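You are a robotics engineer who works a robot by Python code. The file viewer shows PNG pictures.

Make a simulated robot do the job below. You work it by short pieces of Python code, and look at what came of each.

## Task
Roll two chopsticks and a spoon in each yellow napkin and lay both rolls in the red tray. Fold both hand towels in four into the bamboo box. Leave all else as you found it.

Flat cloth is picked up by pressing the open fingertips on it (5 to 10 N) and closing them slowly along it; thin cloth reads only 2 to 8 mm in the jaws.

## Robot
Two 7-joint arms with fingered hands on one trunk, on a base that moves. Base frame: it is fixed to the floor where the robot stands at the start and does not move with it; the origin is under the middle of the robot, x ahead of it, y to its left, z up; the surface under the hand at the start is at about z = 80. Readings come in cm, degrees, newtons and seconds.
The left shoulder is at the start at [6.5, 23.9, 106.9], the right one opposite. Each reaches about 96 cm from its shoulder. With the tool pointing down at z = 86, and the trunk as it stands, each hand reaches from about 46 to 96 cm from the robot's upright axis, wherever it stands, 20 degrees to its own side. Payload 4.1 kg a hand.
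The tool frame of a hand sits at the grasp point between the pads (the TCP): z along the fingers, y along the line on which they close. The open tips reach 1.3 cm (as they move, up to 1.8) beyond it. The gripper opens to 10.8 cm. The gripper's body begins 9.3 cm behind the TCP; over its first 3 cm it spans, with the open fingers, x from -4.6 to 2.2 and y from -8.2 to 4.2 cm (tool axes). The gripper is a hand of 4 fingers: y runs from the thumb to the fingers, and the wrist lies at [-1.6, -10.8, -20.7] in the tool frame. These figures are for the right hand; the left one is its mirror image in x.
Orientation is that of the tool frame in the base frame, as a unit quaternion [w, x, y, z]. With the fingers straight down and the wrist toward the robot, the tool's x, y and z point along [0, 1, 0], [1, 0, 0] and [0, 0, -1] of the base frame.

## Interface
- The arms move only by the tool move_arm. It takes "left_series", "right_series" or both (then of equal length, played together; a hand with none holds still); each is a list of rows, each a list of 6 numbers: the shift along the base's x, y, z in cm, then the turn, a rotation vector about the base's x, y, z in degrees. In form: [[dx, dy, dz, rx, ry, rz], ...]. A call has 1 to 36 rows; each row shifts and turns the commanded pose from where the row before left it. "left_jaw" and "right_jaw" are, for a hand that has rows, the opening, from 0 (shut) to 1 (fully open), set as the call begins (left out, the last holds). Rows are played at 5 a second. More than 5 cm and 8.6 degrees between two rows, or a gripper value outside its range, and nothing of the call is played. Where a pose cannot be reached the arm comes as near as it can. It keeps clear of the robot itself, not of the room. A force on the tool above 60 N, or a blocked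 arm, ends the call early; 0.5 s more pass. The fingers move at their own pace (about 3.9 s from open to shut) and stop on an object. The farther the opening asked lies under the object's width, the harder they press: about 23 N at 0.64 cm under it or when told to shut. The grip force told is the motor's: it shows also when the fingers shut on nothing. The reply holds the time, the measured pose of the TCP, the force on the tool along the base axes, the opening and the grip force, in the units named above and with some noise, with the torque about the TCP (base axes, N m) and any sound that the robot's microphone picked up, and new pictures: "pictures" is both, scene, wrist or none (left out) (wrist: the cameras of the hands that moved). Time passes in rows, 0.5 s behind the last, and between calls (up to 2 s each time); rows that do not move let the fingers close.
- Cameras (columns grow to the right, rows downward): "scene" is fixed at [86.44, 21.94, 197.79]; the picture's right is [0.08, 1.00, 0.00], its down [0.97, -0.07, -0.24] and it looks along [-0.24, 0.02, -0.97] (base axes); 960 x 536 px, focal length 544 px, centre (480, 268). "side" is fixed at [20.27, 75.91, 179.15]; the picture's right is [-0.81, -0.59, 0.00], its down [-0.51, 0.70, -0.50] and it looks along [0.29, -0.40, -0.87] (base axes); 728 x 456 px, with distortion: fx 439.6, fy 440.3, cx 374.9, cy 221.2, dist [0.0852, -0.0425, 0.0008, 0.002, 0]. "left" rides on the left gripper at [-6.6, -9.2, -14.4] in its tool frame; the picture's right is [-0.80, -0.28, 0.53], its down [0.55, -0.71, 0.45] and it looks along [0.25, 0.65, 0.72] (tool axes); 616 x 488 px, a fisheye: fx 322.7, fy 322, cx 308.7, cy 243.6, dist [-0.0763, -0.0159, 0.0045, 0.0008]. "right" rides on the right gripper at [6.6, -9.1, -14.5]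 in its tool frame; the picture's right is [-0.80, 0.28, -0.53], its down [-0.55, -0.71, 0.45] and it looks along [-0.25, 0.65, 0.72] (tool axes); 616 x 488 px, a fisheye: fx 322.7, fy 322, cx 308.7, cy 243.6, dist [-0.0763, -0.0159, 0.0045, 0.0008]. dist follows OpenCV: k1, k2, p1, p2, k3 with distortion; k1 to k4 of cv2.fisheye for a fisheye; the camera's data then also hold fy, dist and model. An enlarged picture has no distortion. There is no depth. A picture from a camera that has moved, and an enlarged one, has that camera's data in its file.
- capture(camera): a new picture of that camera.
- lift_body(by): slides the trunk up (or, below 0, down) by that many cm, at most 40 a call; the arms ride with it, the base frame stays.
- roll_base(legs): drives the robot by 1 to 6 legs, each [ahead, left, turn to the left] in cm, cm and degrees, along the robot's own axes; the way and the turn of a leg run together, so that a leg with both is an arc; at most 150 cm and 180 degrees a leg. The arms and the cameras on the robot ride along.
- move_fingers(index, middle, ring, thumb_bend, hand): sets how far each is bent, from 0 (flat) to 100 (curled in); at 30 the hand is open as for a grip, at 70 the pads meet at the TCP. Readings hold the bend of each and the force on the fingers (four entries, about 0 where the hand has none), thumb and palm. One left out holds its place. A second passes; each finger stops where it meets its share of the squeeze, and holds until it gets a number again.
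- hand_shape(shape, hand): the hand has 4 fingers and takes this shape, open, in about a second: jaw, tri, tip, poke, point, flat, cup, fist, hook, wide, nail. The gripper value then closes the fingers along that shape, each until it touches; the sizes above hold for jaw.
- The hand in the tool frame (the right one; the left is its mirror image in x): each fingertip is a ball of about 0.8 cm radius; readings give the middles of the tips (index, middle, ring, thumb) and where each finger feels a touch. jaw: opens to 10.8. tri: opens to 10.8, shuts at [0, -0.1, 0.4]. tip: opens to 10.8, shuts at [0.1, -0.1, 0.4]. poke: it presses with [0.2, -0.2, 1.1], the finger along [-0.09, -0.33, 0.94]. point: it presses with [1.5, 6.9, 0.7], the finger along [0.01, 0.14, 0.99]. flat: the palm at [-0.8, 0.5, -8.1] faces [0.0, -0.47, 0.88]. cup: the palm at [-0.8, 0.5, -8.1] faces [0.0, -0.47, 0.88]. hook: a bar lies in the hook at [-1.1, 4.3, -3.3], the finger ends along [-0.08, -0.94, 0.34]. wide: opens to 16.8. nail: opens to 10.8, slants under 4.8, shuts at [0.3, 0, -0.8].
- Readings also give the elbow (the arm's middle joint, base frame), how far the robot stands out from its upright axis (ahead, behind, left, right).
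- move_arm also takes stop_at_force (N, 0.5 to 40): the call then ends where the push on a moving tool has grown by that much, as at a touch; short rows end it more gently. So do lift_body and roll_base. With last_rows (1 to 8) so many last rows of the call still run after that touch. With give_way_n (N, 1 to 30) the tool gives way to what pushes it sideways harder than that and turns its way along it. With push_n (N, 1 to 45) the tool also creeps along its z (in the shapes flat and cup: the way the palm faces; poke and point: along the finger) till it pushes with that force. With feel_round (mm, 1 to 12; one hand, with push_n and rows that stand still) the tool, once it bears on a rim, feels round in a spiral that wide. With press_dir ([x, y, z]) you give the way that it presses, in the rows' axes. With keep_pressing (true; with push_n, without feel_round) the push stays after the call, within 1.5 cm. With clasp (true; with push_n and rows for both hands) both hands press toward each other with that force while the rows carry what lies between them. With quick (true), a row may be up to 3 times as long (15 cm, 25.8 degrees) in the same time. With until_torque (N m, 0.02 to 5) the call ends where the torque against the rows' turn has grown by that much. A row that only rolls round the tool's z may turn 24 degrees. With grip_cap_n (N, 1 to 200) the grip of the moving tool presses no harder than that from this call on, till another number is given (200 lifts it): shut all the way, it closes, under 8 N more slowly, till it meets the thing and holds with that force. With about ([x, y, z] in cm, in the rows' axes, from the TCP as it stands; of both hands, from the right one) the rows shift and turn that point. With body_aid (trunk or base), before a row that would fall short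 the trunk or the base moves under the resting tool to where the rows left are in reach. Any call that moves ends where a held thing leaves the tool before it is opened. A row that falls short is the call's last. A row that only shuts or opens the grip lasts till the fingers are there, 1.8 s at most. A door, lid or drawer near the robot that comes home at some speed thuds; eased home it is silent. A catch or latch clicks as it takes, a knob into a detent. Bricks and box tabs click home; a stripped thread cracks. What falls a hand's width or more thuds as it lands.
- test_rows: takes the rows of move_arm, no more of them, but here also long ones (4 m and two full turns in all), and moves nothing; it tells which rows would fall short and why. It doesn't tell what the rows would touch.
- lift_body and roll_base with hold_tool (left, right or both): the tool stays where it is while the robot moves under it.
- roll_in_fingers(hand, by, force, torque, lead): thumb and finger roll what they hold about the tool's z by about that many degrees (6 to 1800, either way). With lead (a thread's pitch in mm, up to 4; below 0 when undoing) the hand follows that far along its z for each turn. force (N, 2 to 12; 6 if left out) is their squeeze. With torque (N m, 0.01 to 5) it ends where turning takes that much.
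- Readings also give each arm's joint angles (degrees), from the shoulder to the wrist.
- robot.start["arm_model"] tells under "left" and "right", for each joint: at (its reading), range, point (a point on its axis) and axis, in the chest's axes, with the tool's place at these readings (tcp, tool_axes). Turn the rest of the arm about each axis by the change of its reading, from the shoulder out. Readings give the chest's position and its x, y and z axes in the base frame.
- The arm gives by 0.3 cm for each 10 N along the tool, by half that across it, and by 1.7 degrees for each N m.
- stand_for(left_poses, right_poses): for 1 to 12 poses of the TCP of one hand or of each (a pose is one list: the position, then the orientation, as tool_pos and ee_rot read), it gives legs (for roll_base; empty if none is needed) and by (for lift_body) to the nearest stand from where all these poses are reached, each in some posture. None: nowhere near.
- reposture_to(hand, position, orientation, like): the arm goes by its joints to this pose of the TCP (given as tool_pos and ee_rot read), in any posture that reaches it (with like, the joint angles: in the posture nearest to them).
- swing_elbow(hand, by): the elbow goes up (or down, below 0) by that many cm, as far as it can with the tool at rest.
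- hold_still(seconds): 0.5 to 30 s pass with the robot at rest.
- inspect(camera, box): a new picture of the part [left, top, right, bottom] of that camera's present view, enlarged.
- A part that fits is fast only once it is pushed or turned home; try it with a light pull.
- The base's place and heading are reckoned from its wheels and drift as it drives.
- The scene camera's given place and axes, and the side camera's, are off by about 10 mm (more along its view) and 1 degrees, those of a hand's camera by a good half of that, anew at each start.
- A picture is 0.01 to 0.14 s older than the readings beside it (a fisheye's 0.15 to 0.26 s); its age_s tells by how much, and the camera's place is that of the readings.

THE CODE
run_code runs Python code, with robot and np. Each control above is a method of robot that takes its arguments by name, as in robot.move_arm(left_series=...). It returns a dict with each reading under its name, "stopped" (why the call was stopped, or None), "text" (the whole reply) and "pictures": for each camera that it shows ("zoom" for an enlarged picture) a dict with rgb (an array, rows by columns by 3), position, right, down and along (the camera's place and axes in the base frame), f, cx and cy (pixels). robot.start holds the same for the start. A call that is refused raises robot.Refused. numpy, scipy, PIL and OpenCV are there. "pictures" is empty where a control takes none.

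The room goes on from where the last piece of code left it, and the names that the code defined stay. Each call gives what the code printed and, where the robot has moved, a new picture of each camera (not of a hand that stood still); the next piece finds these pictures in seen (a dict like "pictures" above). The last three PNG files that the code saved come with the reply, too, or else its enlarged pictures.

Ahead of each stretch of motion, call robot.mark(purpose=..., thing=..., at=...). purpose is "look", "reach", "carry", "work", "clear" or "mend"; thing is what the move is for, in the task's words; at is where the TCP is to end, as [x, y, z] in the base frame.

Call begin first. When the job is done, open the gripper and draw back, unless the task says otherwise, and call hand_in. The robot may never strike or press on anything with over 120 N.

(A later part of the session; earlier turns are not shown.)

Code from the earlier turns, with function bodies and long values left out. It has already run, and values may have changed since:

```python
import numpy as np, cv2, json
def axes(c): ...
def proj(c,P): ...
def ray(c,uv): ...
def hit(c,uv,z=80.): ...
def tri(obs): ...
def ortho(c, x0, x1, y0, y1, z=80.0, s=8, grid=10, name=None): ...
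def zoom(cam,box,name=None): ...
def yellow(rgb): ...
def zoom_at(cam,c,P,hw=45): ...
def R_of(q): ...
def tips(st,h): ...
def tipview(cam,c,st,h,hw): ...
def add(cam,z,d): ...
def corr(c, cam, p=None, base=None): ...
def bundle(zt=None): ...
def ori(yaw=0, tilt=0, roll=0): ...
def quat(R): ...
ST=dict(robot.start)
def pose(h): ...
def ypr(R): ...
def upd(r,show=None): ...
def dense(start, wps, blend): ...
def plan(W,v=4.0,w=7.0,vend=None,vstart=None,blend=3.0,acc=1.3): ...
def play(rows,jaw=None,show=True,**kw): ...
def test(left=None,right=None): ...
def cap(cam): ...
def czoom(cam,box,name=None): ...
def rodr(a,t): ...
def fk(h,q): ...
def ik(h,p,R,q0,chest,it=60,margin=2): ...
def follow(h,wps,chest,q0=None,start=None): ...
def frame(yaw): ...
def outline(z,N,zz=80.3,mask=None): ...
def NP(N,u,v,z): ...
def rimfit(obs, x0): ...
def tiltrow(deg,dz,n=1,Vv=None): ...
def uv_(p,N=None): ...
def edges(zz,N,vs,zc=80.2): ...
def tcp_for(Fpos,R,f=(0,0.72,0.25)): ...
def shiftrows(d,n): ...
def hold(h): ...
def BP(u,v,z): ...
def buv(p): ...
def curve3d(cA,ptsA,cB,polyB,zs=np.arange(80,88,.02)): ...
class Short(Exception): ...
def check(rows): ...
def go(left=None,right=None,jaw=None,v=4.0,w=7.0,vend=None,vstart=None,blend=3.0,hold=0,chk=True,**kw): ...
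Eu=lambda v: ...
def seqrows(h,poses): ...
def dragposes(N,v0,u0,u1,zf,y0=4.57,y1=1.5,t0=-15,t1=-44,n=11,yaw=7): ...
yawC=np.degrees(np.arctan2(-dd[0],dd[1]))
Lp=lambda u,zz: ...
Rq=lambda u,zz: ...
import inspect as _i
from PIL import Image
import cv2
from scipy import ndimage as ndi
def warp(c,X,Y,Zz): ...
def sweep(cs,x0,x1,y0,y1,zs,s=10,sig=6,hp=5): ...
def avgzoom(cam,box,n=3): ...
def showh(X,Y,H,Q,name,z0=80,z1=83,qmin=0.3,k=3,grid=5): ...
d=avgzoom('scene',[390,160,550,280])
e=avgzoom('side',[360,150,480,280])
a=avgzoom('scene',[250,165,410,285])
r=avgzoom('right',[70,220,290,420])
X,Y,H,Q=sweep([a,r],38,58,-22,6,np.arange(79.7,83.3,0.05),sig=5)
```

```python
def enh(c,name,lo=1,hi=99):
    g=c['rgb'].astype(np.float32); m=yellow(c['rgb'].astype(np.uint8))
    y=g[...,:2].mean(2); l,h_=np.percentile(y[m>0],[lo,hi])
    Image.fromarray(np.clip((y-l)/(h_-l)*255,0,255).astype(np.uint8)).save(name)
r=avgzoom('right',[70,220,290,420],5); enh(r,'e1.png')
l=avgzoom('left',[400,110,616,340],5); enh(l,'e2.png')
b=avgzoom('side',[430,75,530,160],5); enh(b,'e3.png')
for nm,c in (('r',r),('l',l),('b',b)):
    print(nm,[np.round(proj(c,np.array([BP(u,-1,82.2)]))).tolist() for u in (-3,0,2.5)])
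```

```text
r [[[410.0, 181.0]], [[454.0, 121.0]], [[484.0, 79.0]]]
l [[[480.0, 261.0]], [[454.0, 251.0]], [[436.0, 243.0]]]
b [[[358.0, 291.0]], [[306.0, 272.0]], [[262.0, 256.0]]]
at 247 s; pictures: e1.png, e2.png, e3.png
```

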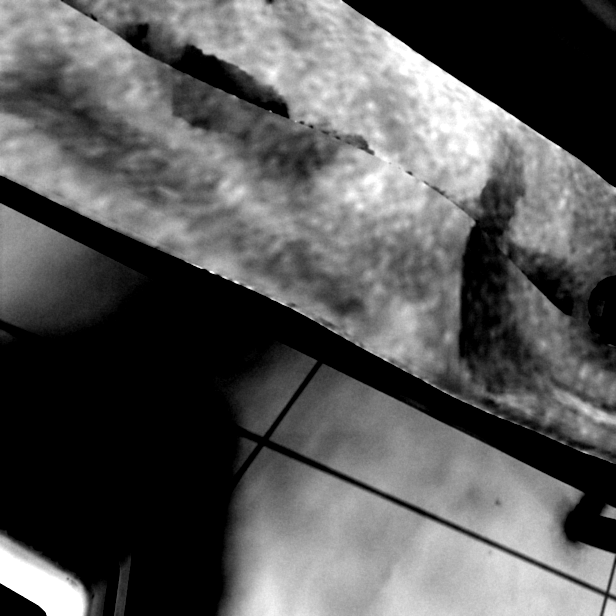

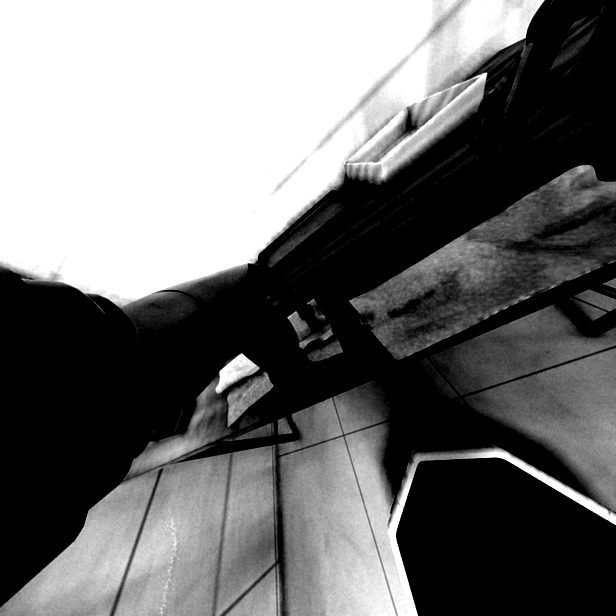

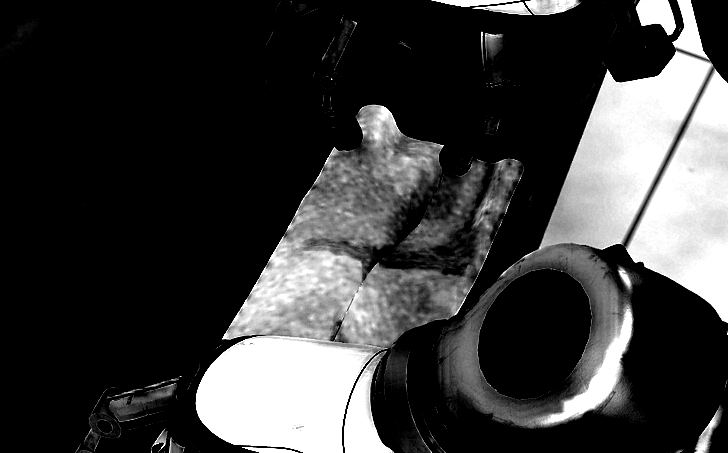

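```python
R2=ori(yawC,0); R1=ori(15,0)
g2=BP(1.0,2.2,81.6); g1=np.array([49.5,22.7,81.8])
robot.mark(purpose='reach',thing='napkin roll 2 (right)',at=[float(x) for x in g2])
r=go(left=[(g1+[0,0,7.0],R1)],right=[(g2+[0,0,2.8],R2)],jaw={'left':0.555,'right':0.445},v=3.0,hold=2)
for h in ('left','right'): print(h,np.round(tips(ST,h),2).tolist(),ST[h+'_shape'],ST[h+'_bend'])
print(np.round(buv(tips(ST,'right')),2))
a=czoom('right',[130,200,380,430],'z1.png'); b=czoom('side',[430,75,530,160],'z2.png'); l=czoom('left',[330,150,520,320],'z3.png')
```

```text
t 248.8 left [49.49, 22.74, 88.82] ypr [14.8 -0.1 -0.3] F [2.7, 0.3, 2.1] w 5.97 g 0.1 ff [0.0, 0.0, 0.0, 0.0, 0.1, 0.1]
t 248.8 right [50.27, -6.64, 84.41] ypr [9.2 0.  0. ] F [0.0, -1.0, 1.0] w 4.84 g 0.1 ff [0.1, 0.0, 0.1, 0.0, 0.0, 0.0]
left [[53.4, 22.79, 88.48], [52.94, 24.52, 88.27], [47.99, 25.19, 94.57], [45.65, 22.15, 88.5]] tri [48.0, 48.0, 95.0, 48.0]
right [[53.3, -5.2, 84.05], [53.51, -7.07, 84.05], [49.94, -9.47, 90.28], [47.19, -7.44, 84.2]] tri [52.0, 52.0, 95.0, 52.0]
[[ 4.14  3.26]
 [ 4.05  1.38]
 [ 0.14 -0.42]
 [-2.25  2.02]]
at 249 s; pictures: scene, right, left, side, z1.png, z2.png, z3.png
```

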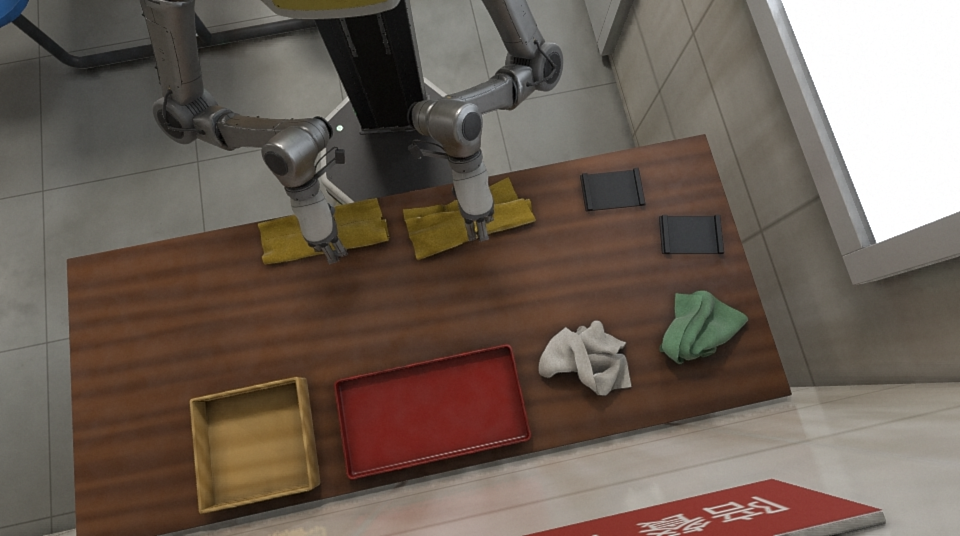

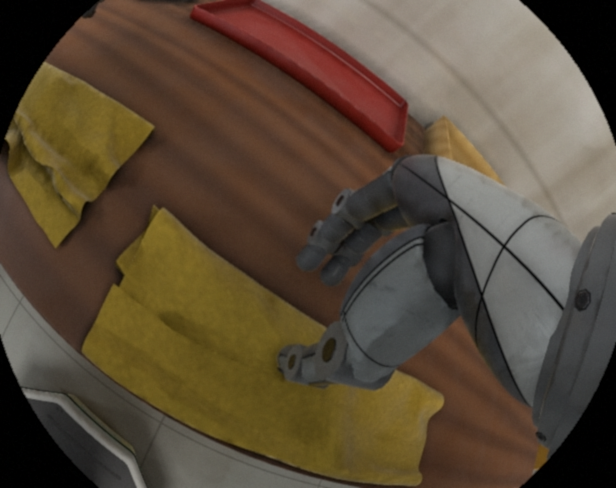

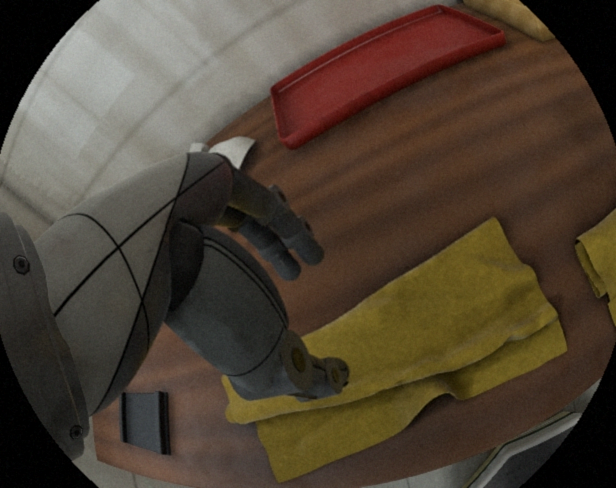

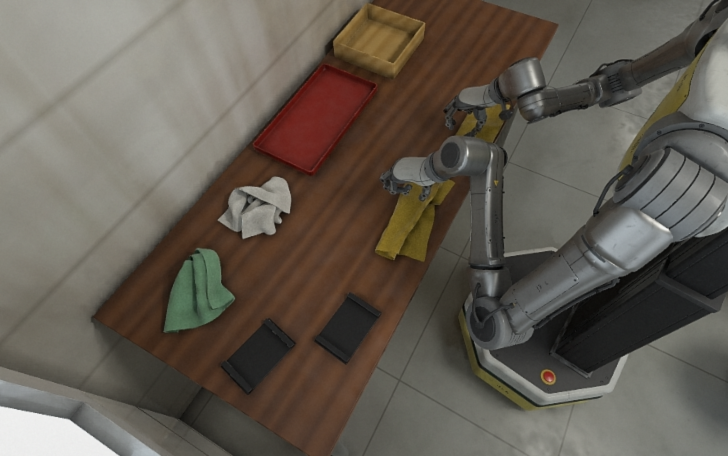

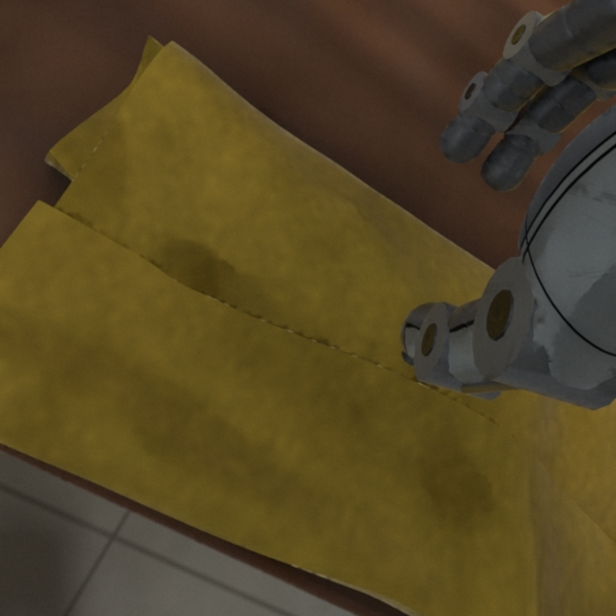

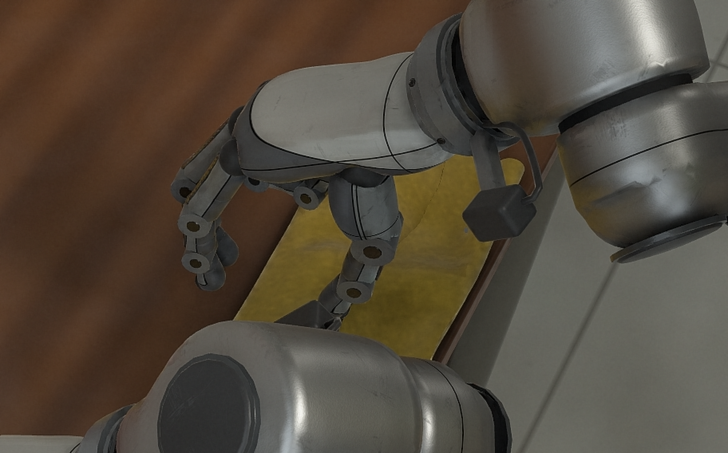

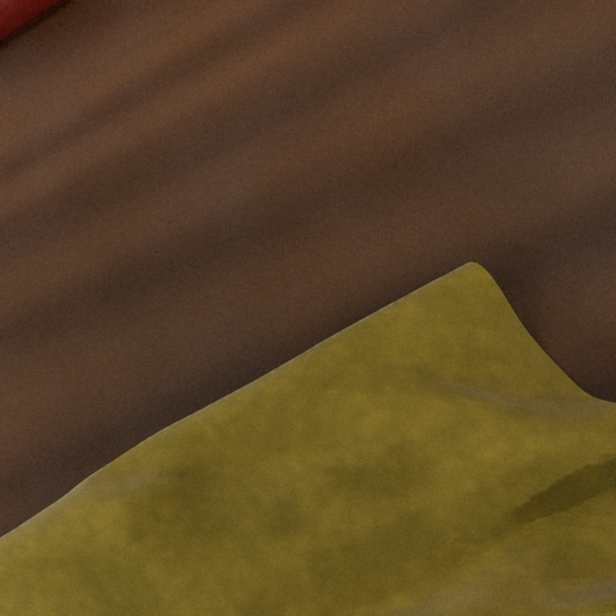

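```python
sA=czoom('scene',[250,165,410,285])
polyS=[(280,313),(380,297),(450,286),(520,271),(600,252),(705,234)]
ptsR=[(120,241),(200,291),(260,319),(330,344),(400,372),(450,394),(490,418)]
out=curve3d(a,ptsR,sA,polyS)
print(out)
P=np.array([o[0] if isinstance(o,(tuple,list)) else o for o in out])
try: print(np.round(buv(P[:,:3]),2))
except Exception as ex: print(ex)
l=czoom('left',[540,200,616,320],'z3.png')
a5=avgzoom('right',[200,290,320,410],4); 
im=a5['rgb'].astype(np.uint8).copy()
for z in (82.2,81.5,80.8):
    uv=proj(a5,np.array([BP(-2.25,2.0,z)]))[0]; cv2.circle(im,(int(uv[0]),int(uv[1])),4,(255,0,0),1)
Image.fromarray(im).save('z1.png')
```

```text
[[ 45.09378461   0.72094589  80.64         0.23287359]
 [ 45.3320442   -1.85229948  80.62         0.55698795]
 [ 45.66389468  -3.70112726  80.82         0.64685654]
 [ 46.18329468  -5.78559489  81.24         0.68627229]
 [ 46.66651929  -8.01294448  81.64         0.16602629]
 [ 47.01317404  -9.73151784  81.84         0.49931191]
 [ 47.17525963 -11.28304949  81.92         0.49470726]]
[[-3.02 10.41]
 [-3.2   7.83]
 [-3.16  5.95]
 [-2.98  3.81]
 [-2.86  1.54]
 [-2.79 -0.21]
 [-2.87 -1.77]]
at 249 s; pictures: z3.png, z1.png
```

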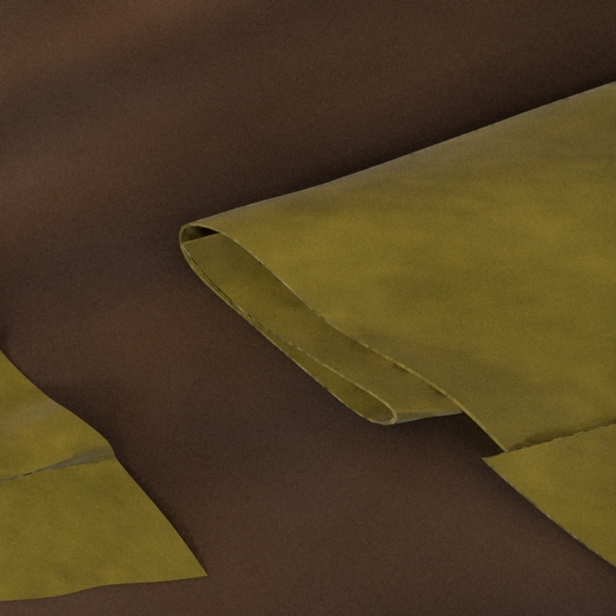

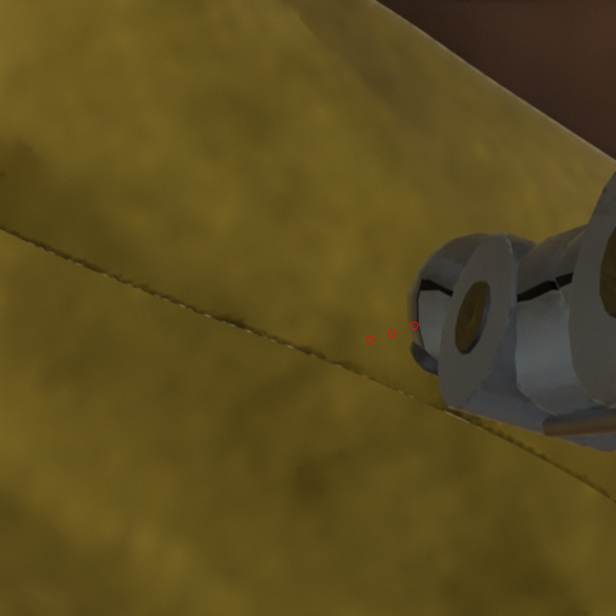

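```python
g2=BP(1.3,2.2,81.5)
robot.mark(purpose='reach',thing='napkin roll 2 (right)',at=[float(x) for x in g2])
r=go(right=[(g2,R2)],v=0.8,stop_at_force=6)
print(r['stopped'],np.round(buv(tips(ST,'right')),2),tips(ST,'right')[:,2])
if not r['stopped']:
    r=play({'right':[[0]*6]*8},jaw=0,grip_cap_n=10)
    print(r['stopped'],np.round(buv(tips(ST,'right')),2),tips(ST,'right')[:,2],r.get('right_touch'))
a=czoom('right',[150,220,380,440],'z1.png'); l=czoom('left',[540,170,616,320],'z3.png')
```

```text
t 250.5 right [50.69, -6.69, 81.43] ypr [9.2 0.  0. ] F [0.2, -1.0, 3.8] w 4.87 g 0.0 ff [0.0, 0.0, 0.0, 0.0, 0.1, 0.1]
None [[ 4.54  3.14]
 [ 4.46  1.26]
 [ 0.55 -0.54]
 [-1.84  1.91]] [81.07 81.07 87.3  81.22]
t 254.2 right [50.72, -6.7, 81.64] ypr [ 9.2 -0.2 -0. ] F [-1.4, 1.1, 9.3] w 1.59 g 10.4 ff [1.0, 1.9, 0.1, 0.1, 0.7, 0.1]
None [[ 2.1   3.06]
 [ 2.25  1.27]
 [ 0.82 -0.48]
 [-0.53  2.15]] [81.34191679 81.3827191  88.72911449 81.47471107] [[0.96, 0.42, 0.91], [-0.83, 0.58, 0.95], None, [-0.01, -1.06, 0.15]]
at 254 s; pictures: scene, right, side, z1.png, z3.png
```

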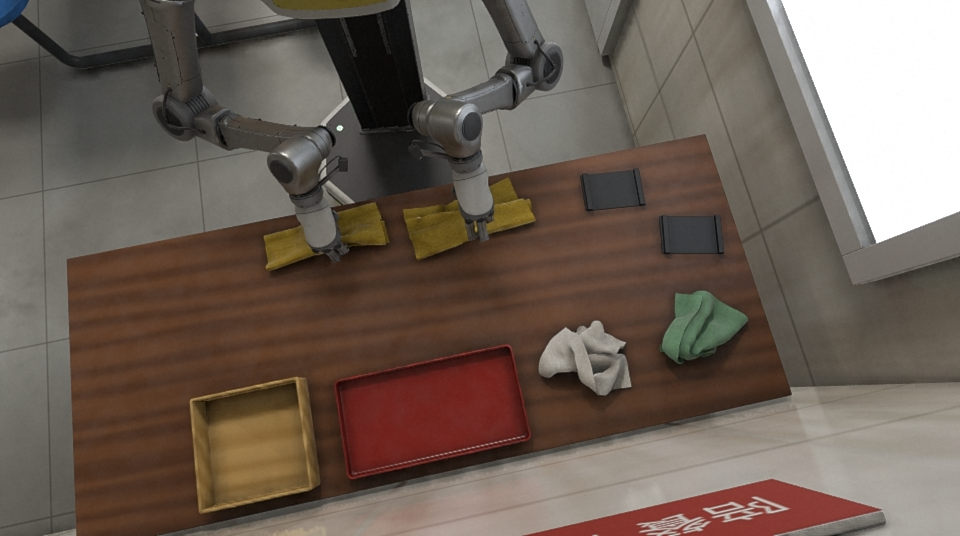

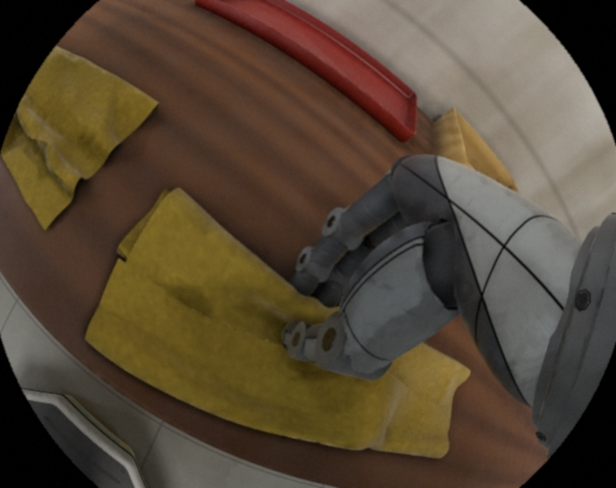

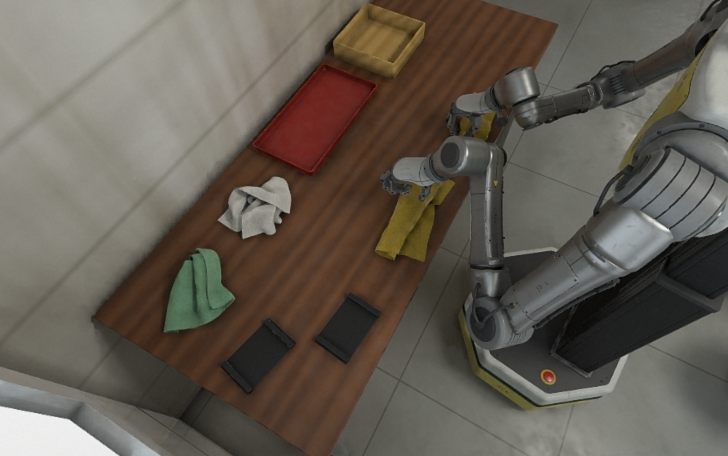

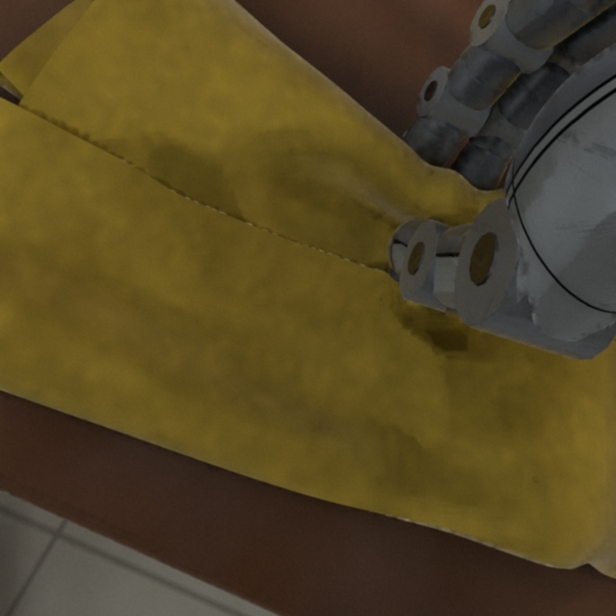

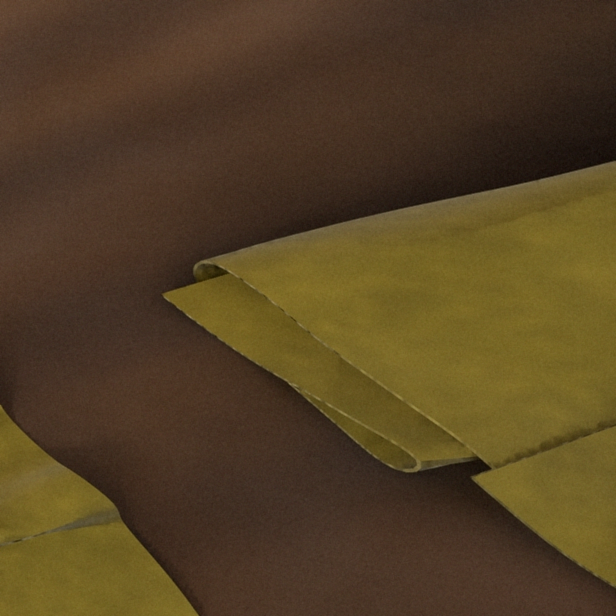

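```python
p,R=pose('right')
robot.mark(purpose='work',thing='napkin roll 2: lift so the hem falls open',at=[float(x) for x in BP(4,2.2,94)])
r=go(right=[(p+[0,0,2.2],R2)],v=0.6,hold=2)
print(r['stopped'],np.round(buv(tips(ST,'right')),2),tips(ST,'right')[:,2],r.get('right_touch'))
a=czoom('right',[150,220,380,440],'z1.png'); l=czoom('left',[540,150,616,320],'z3.png'); s=czoom('scene',[250,165,410,285],'z2.png')
```

```text
t 256.0 right [50.69, -6.71, 83.59] ypr [8.8 0.  0. ] F [0.8, 0.6, -2.8] w 0.67 g 9.9 ff [0.1, 0.3, 0.0, 0.1, 1.2, 0.1]
None [[ 1.95  3.19]
 [ 2.1   1.39]
 [ 0.78 -0.48]
 [-0.7   2.13]] [83.24 83.09 90.68 83.36] [None, None, None, [-0.01, -1.27, 0.3]]
at 256 s; pictures: scene, right, side, z1.png, z3.png, z2.png
```

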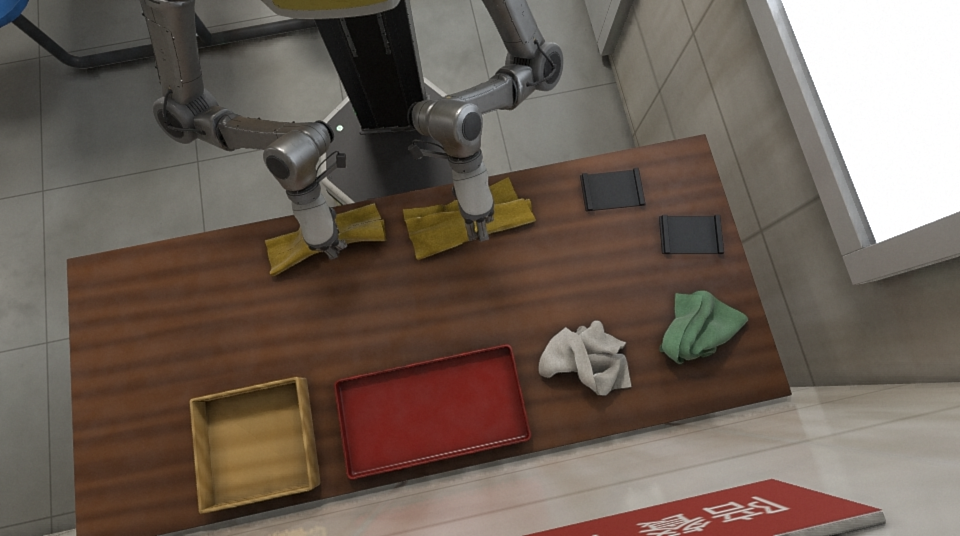

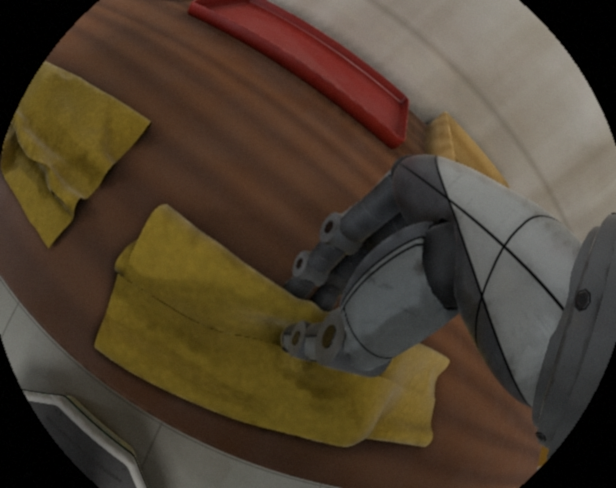

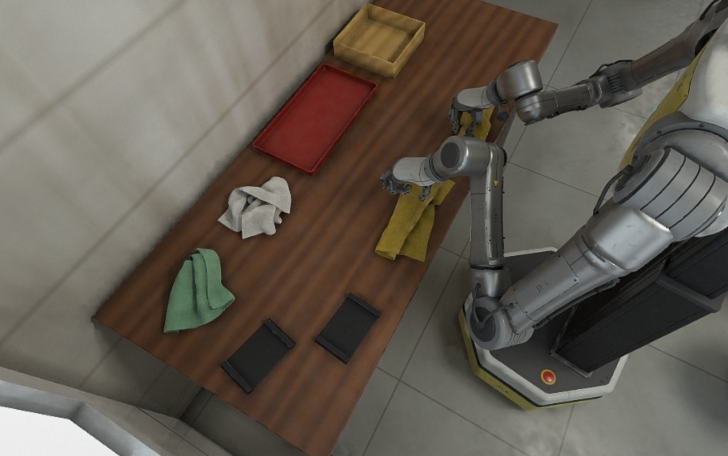

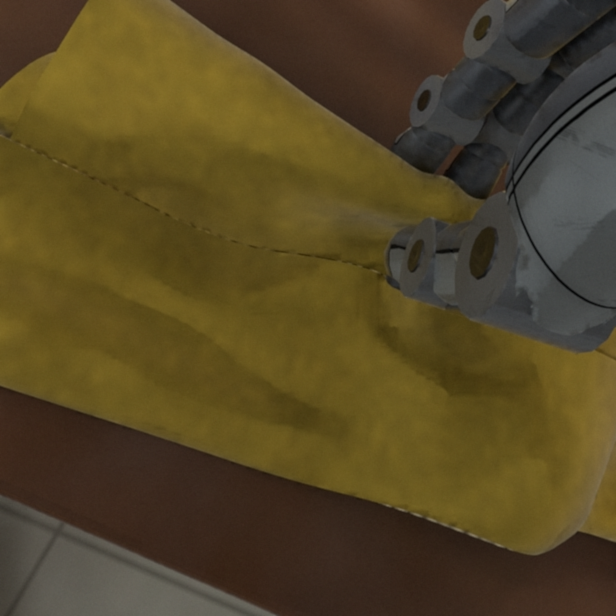

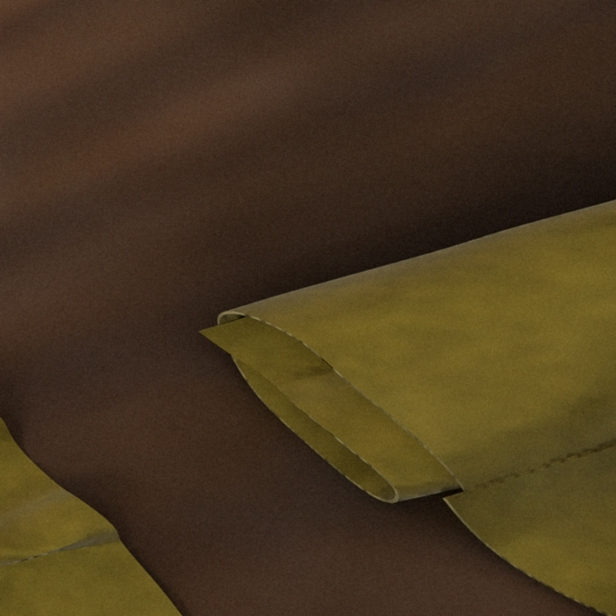

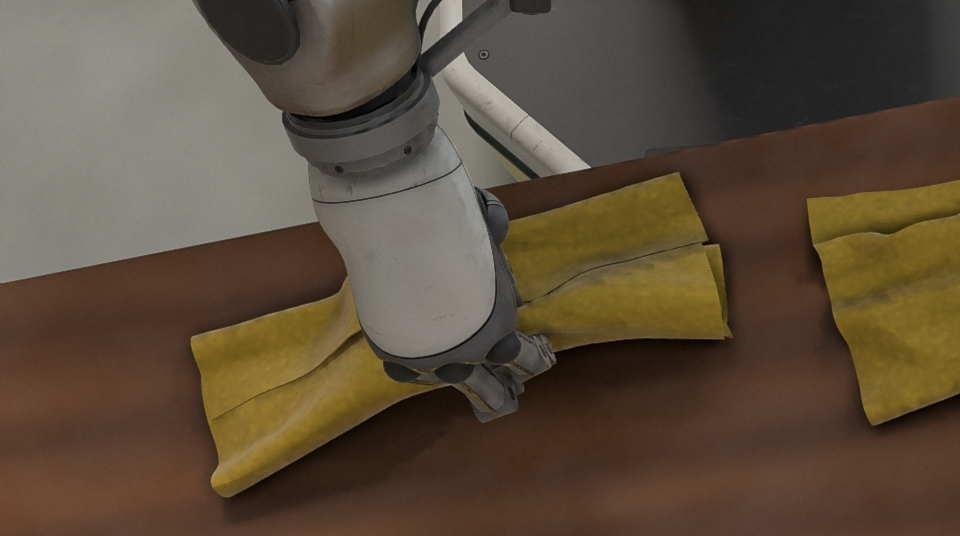

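```python
r=go(right=[(BP(3.5,2.2,90),R2)],v=1.2,hold=2)
print(r['stopped'],np.round(buv(tips(ST,'right')),2),tips(ST,'right')[:,2],r.get('right_touch'))
l=czoom('left',[500,90,616,260],'z3.png'); s=czoom('scene',[240,175,400,295],'z2.png'); b=czoom('side',[410,70,530,170],'z1.png')
```

```text
t 258.1 right [52.86, -6.33, 90.03] ypr [9.2 0.1 0.1] F [-1.6, 0.7, 0.6] w 0.67 g 9.6 ff [0.1, 0.3, 0.1, 0.0, 1.2, 0.1]
None [[ 4.14  3.23]
 [ 4.13  1.41]
 [ 3.02 -0.47]
 [ 1.5   2.14]] [89.68073602 89.49799012 97.11659253 89.80251032] [None, None, None, [-0.05, -1.32, 0.22]]
at 258 s; pictures: scene, right, side, z3.png, z2.png, z1.png
```

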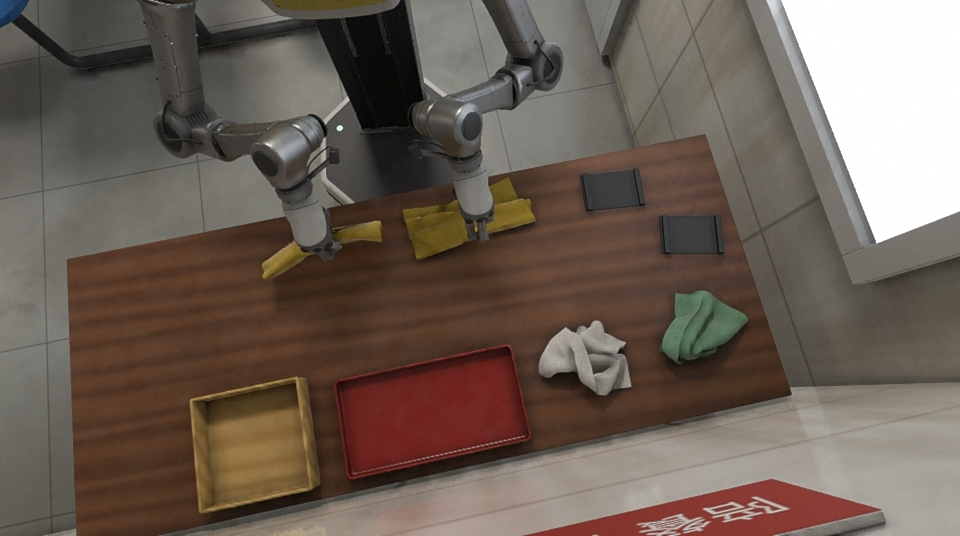

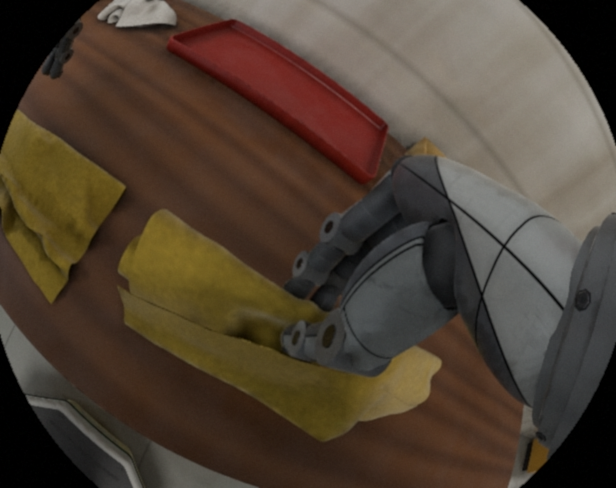

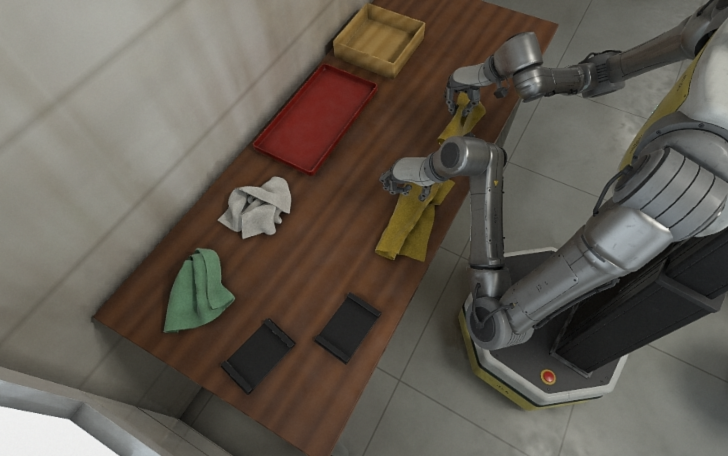

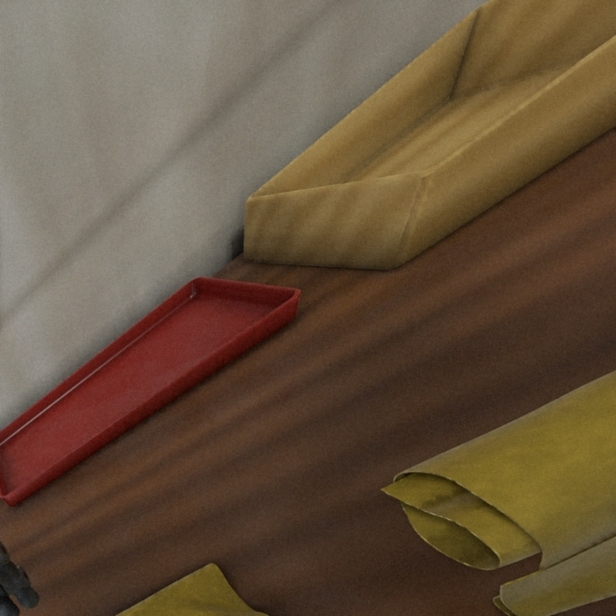

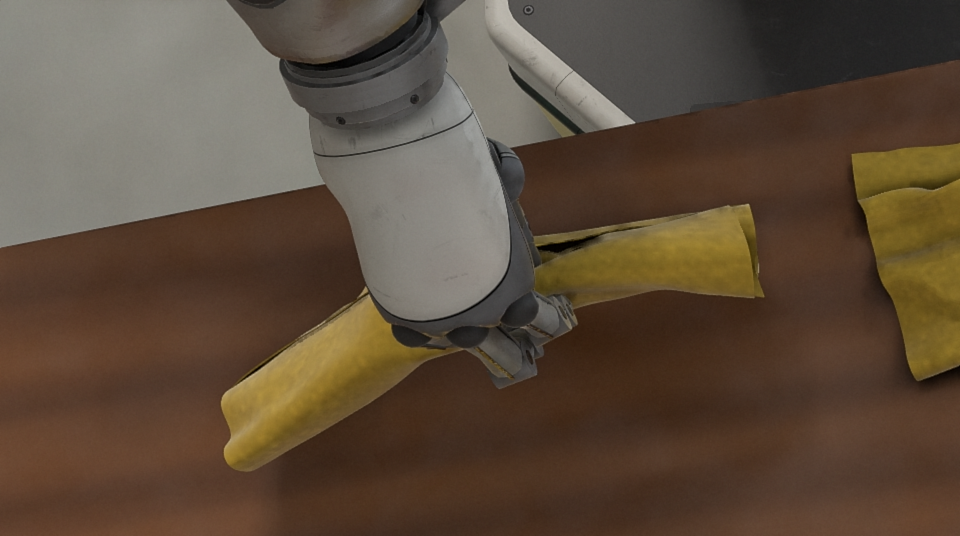

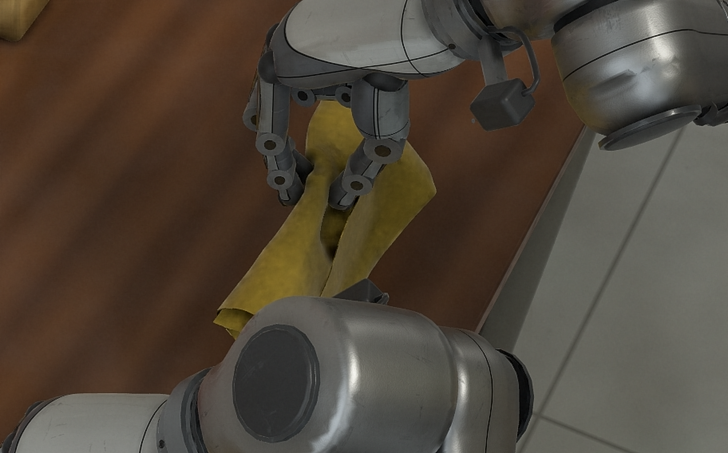

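```python
l=czoom('left',[556,200,616,300],'z3.png'); a=czoom('right',[100,230,330,460],'z1.png'); s=czoom('scene',[315,195,385,240],'z2.png')
print(l['position'],a['position'])
```

```text
[ 42.59185587  14.44076048 103.29937587] [ 42.81061229  -1.44232826 104.60908064]
at 258 s; pictures: z3.png, z1.png, z2.png
```

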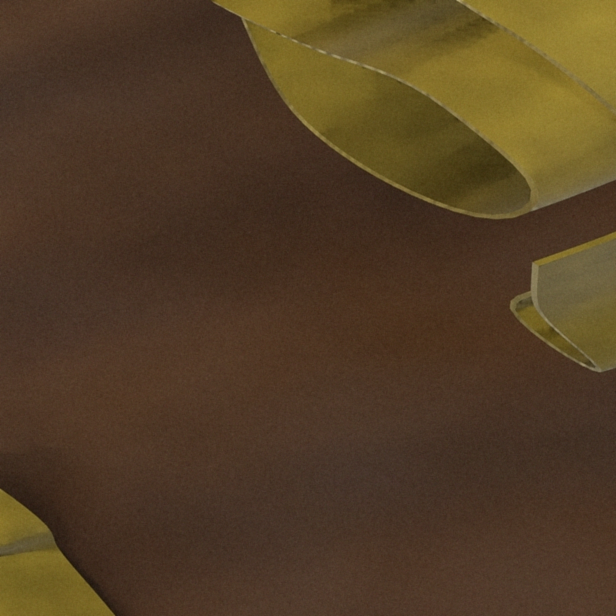

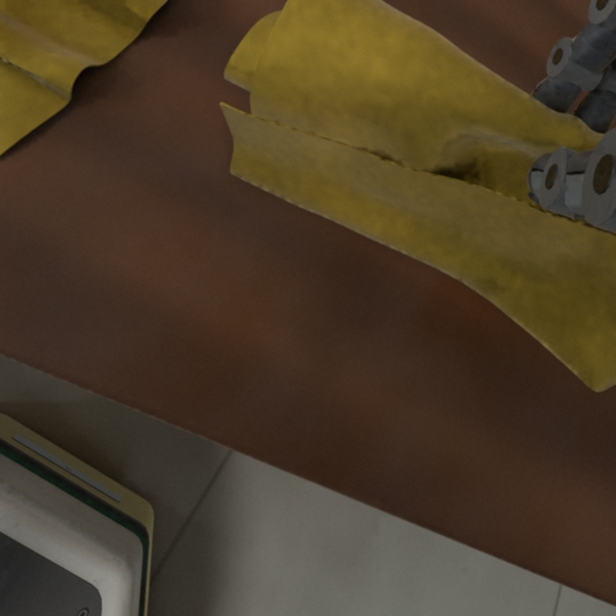

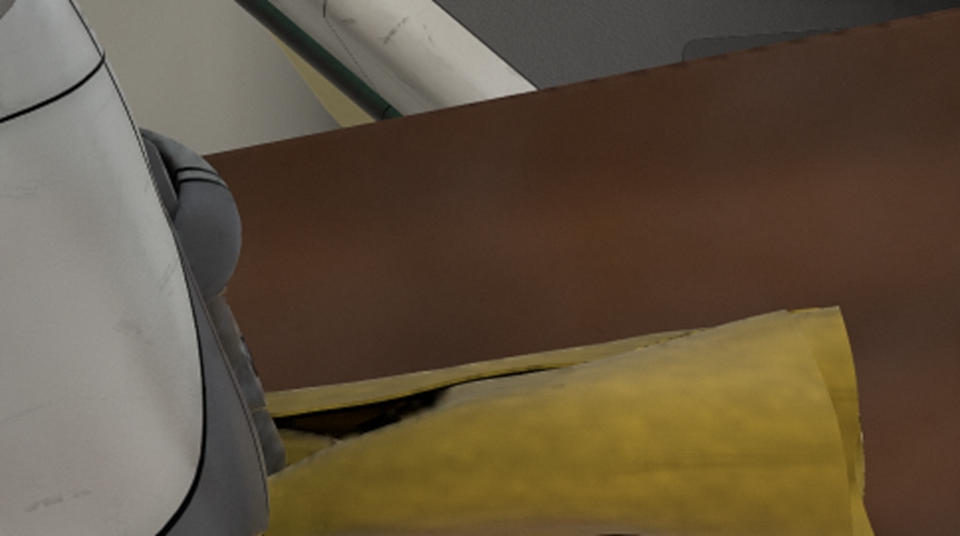

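```python
def T2(pl,pa,nm):
    o=tri([(l,pl),(a,pa)]); P=o[0] if isinstance(o,tuple) else o
    print(nm,np.round(P,2),np.round(buv(P),2),o[1] if isinstance(o,tuple) else '')
    return P
T2((534,262),(221,102),'hem corner')
T2((600,370),(231,174),'hem outer bulge')
T2((533,200),(225,76),'inner near fold')
b=czoom('side',[410,70,530,170])
o=tri([(a,(600,390)),(b,(437,193))]); print('kink',o,buv(o[0] if isinstance(o,tuple) else o))
s2=czoom('scene',[240,175,400,295])
o=tri([(s2,(764,297)),(b,(213,321))]); print('inner corner',o,buv(o[0] if isinstance(o,tuple) else o))
# hem free edge curve
ptsR=[(300,132),(380,155),(420,168),(470,181),(525,203)]
polyS=[(270,418),(400,398),(460,381),(560,365),(640,345),(700,328),(790,310)]
out=curve3d(a,ptsR,s,polyS,zs=np.arange(83,92,0.02)); print(np.round(out,2),np.round(buv(out[:,:3]),2))
```

```text
hem corner [47.53  3.11 86.01] [[-0.24 12.38]] [0.07, 0.07]
hem outer bulge [46.66  1.66 82.97] [[-1.33 11.09]] [0.09, 0.09]
inner near fold [47.92  3.38 87.17] [[ 0.19 12.59]] [0.1, 0.1]
kink (array([ 47.2 , -13.1 ,  86.74]), [0.09, 0.09]) [[-3.14, -3.57]]
inner corner (array([52.68,  4.09, 87.37]), [0.06, 0.06]) [[5.0, 12.53]]
[[48.04  0.63 86.56  0.58]
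 [48.76 -1.82 87.34  0.25]
 [49.06 -3.1  87.84  0.55]
 [49.53 -4.65 88.42  0.79]
 [49.84 -6.51 89.08 17.38]] [[-0.13  9.85]
 [ 0.19  7.31]
 [ 0.28  6.01]
 [ 0.5   4.4 ]
 [ 0.52  2.52]]
at 258 s; pictures: 570_zoom.png, 571_zoom.png
```

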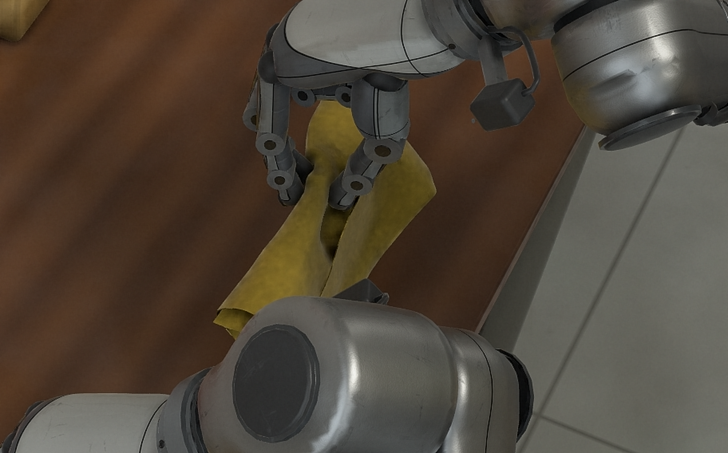

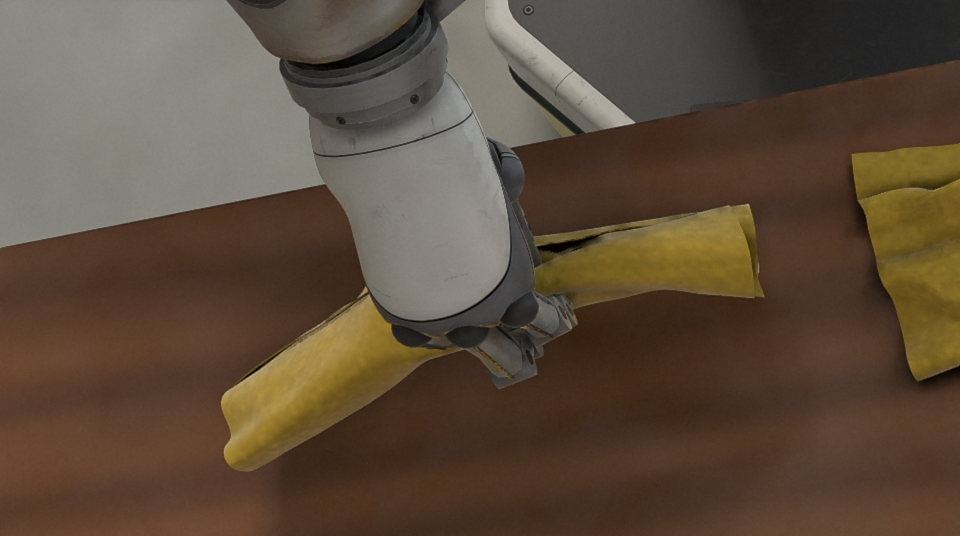

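```python
Rt=ori(yawC,-50)
robot.mark(purpose='work',thing='napkin roll 2: wind the last flap under',at=[float(x) for x in BP(17,2.2,92)])
r=go(right=[(BP(17,2.2,92),Rt)],v=2.5,w=6,hold=3)
print(r['stopped'],r['right_elbow'],r['right_joint angles'])
l=czoom('left',[440,70,616,240],'z3.png'); a=czoom('right',[100,200,340,440],'z1.png'); b=czoom('side',[370,60,500,170],'z2.png')
```

```text
t 261.3 right [66.15, -4.23, 92.01] ypr [  9.4 -50.1  -0. ] F [-3.4, -1.7, 1.2] w 0.0 g 10.2 ff [0.1, 0.1, 0.1, 0.0, 0.1, 0.0]
None [21.9, -34.3, 91.7] [18.6, 20.4, -47.9, 96.9, -55.5, -43.6, 82.6]
at 262 s; pictures: scene, right, side, z3.png, z1.png, z2.png
```

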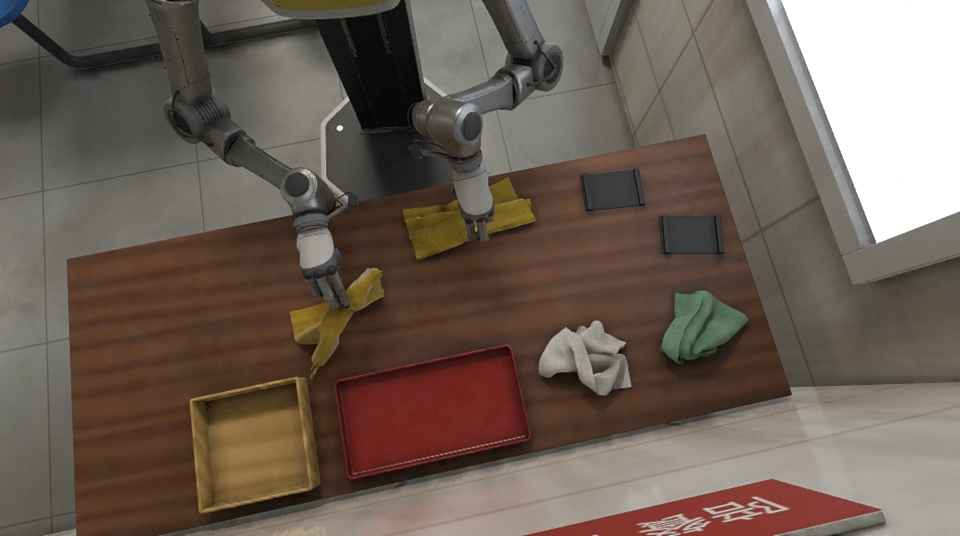

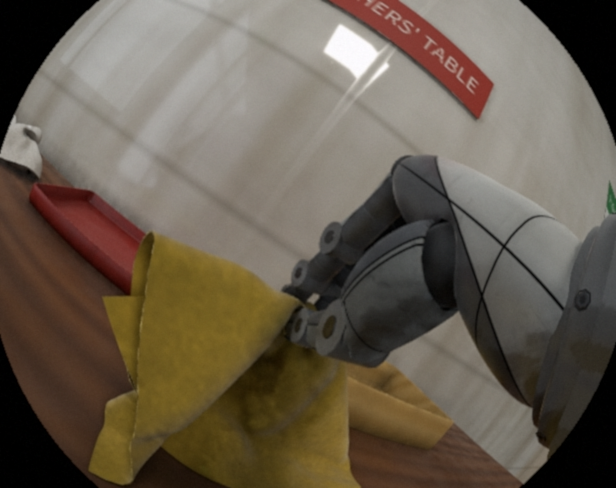

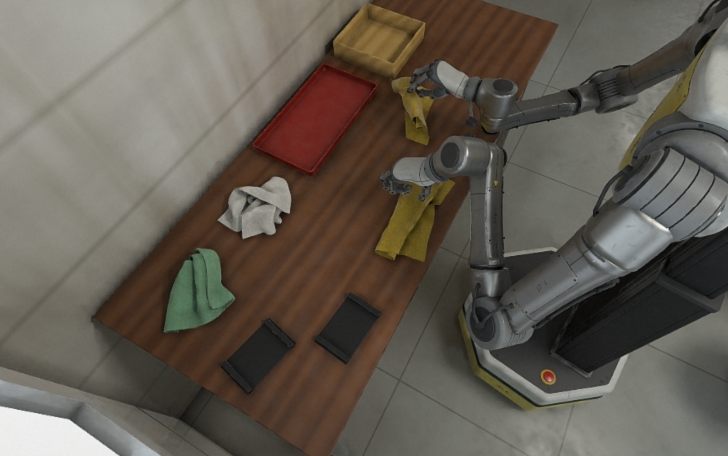

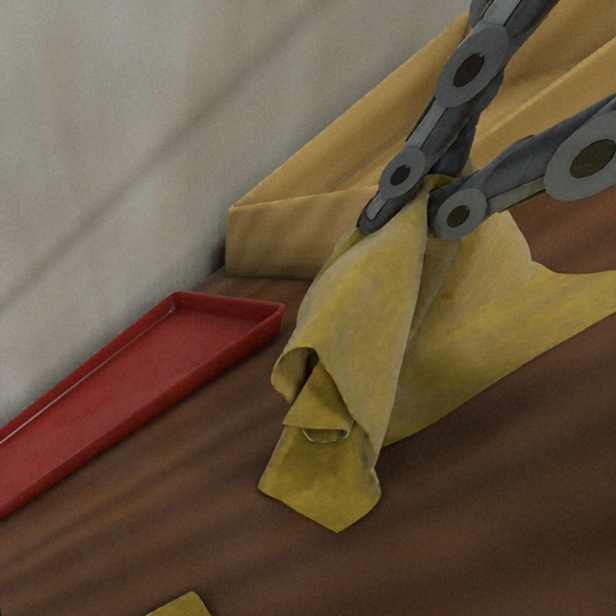

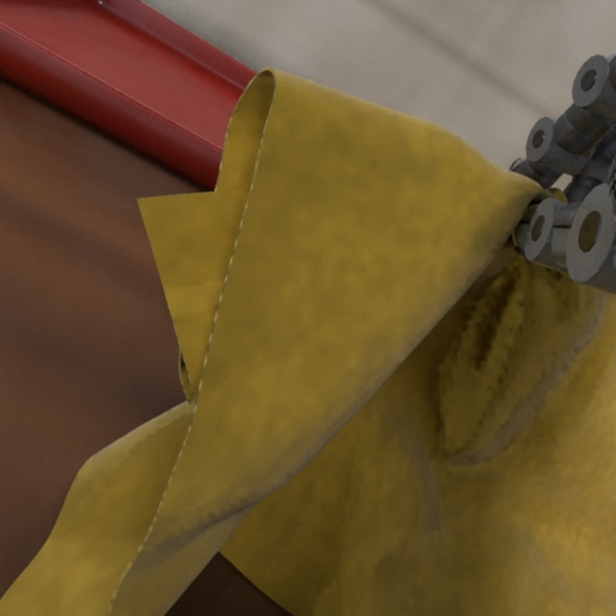

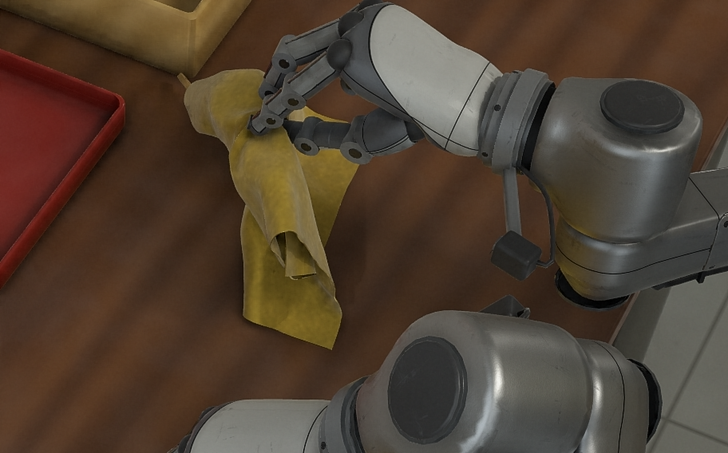

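```python
s=czoom('scene',[265,255,425,390],'z1.png'); b=czoom('side',[380,65,460,150],'z2.png'); l=czoom('left',[480,110,616,230],'z3.png')
```

```text
at 262 s; pictures: z1.png, z2.png, z3.png
```

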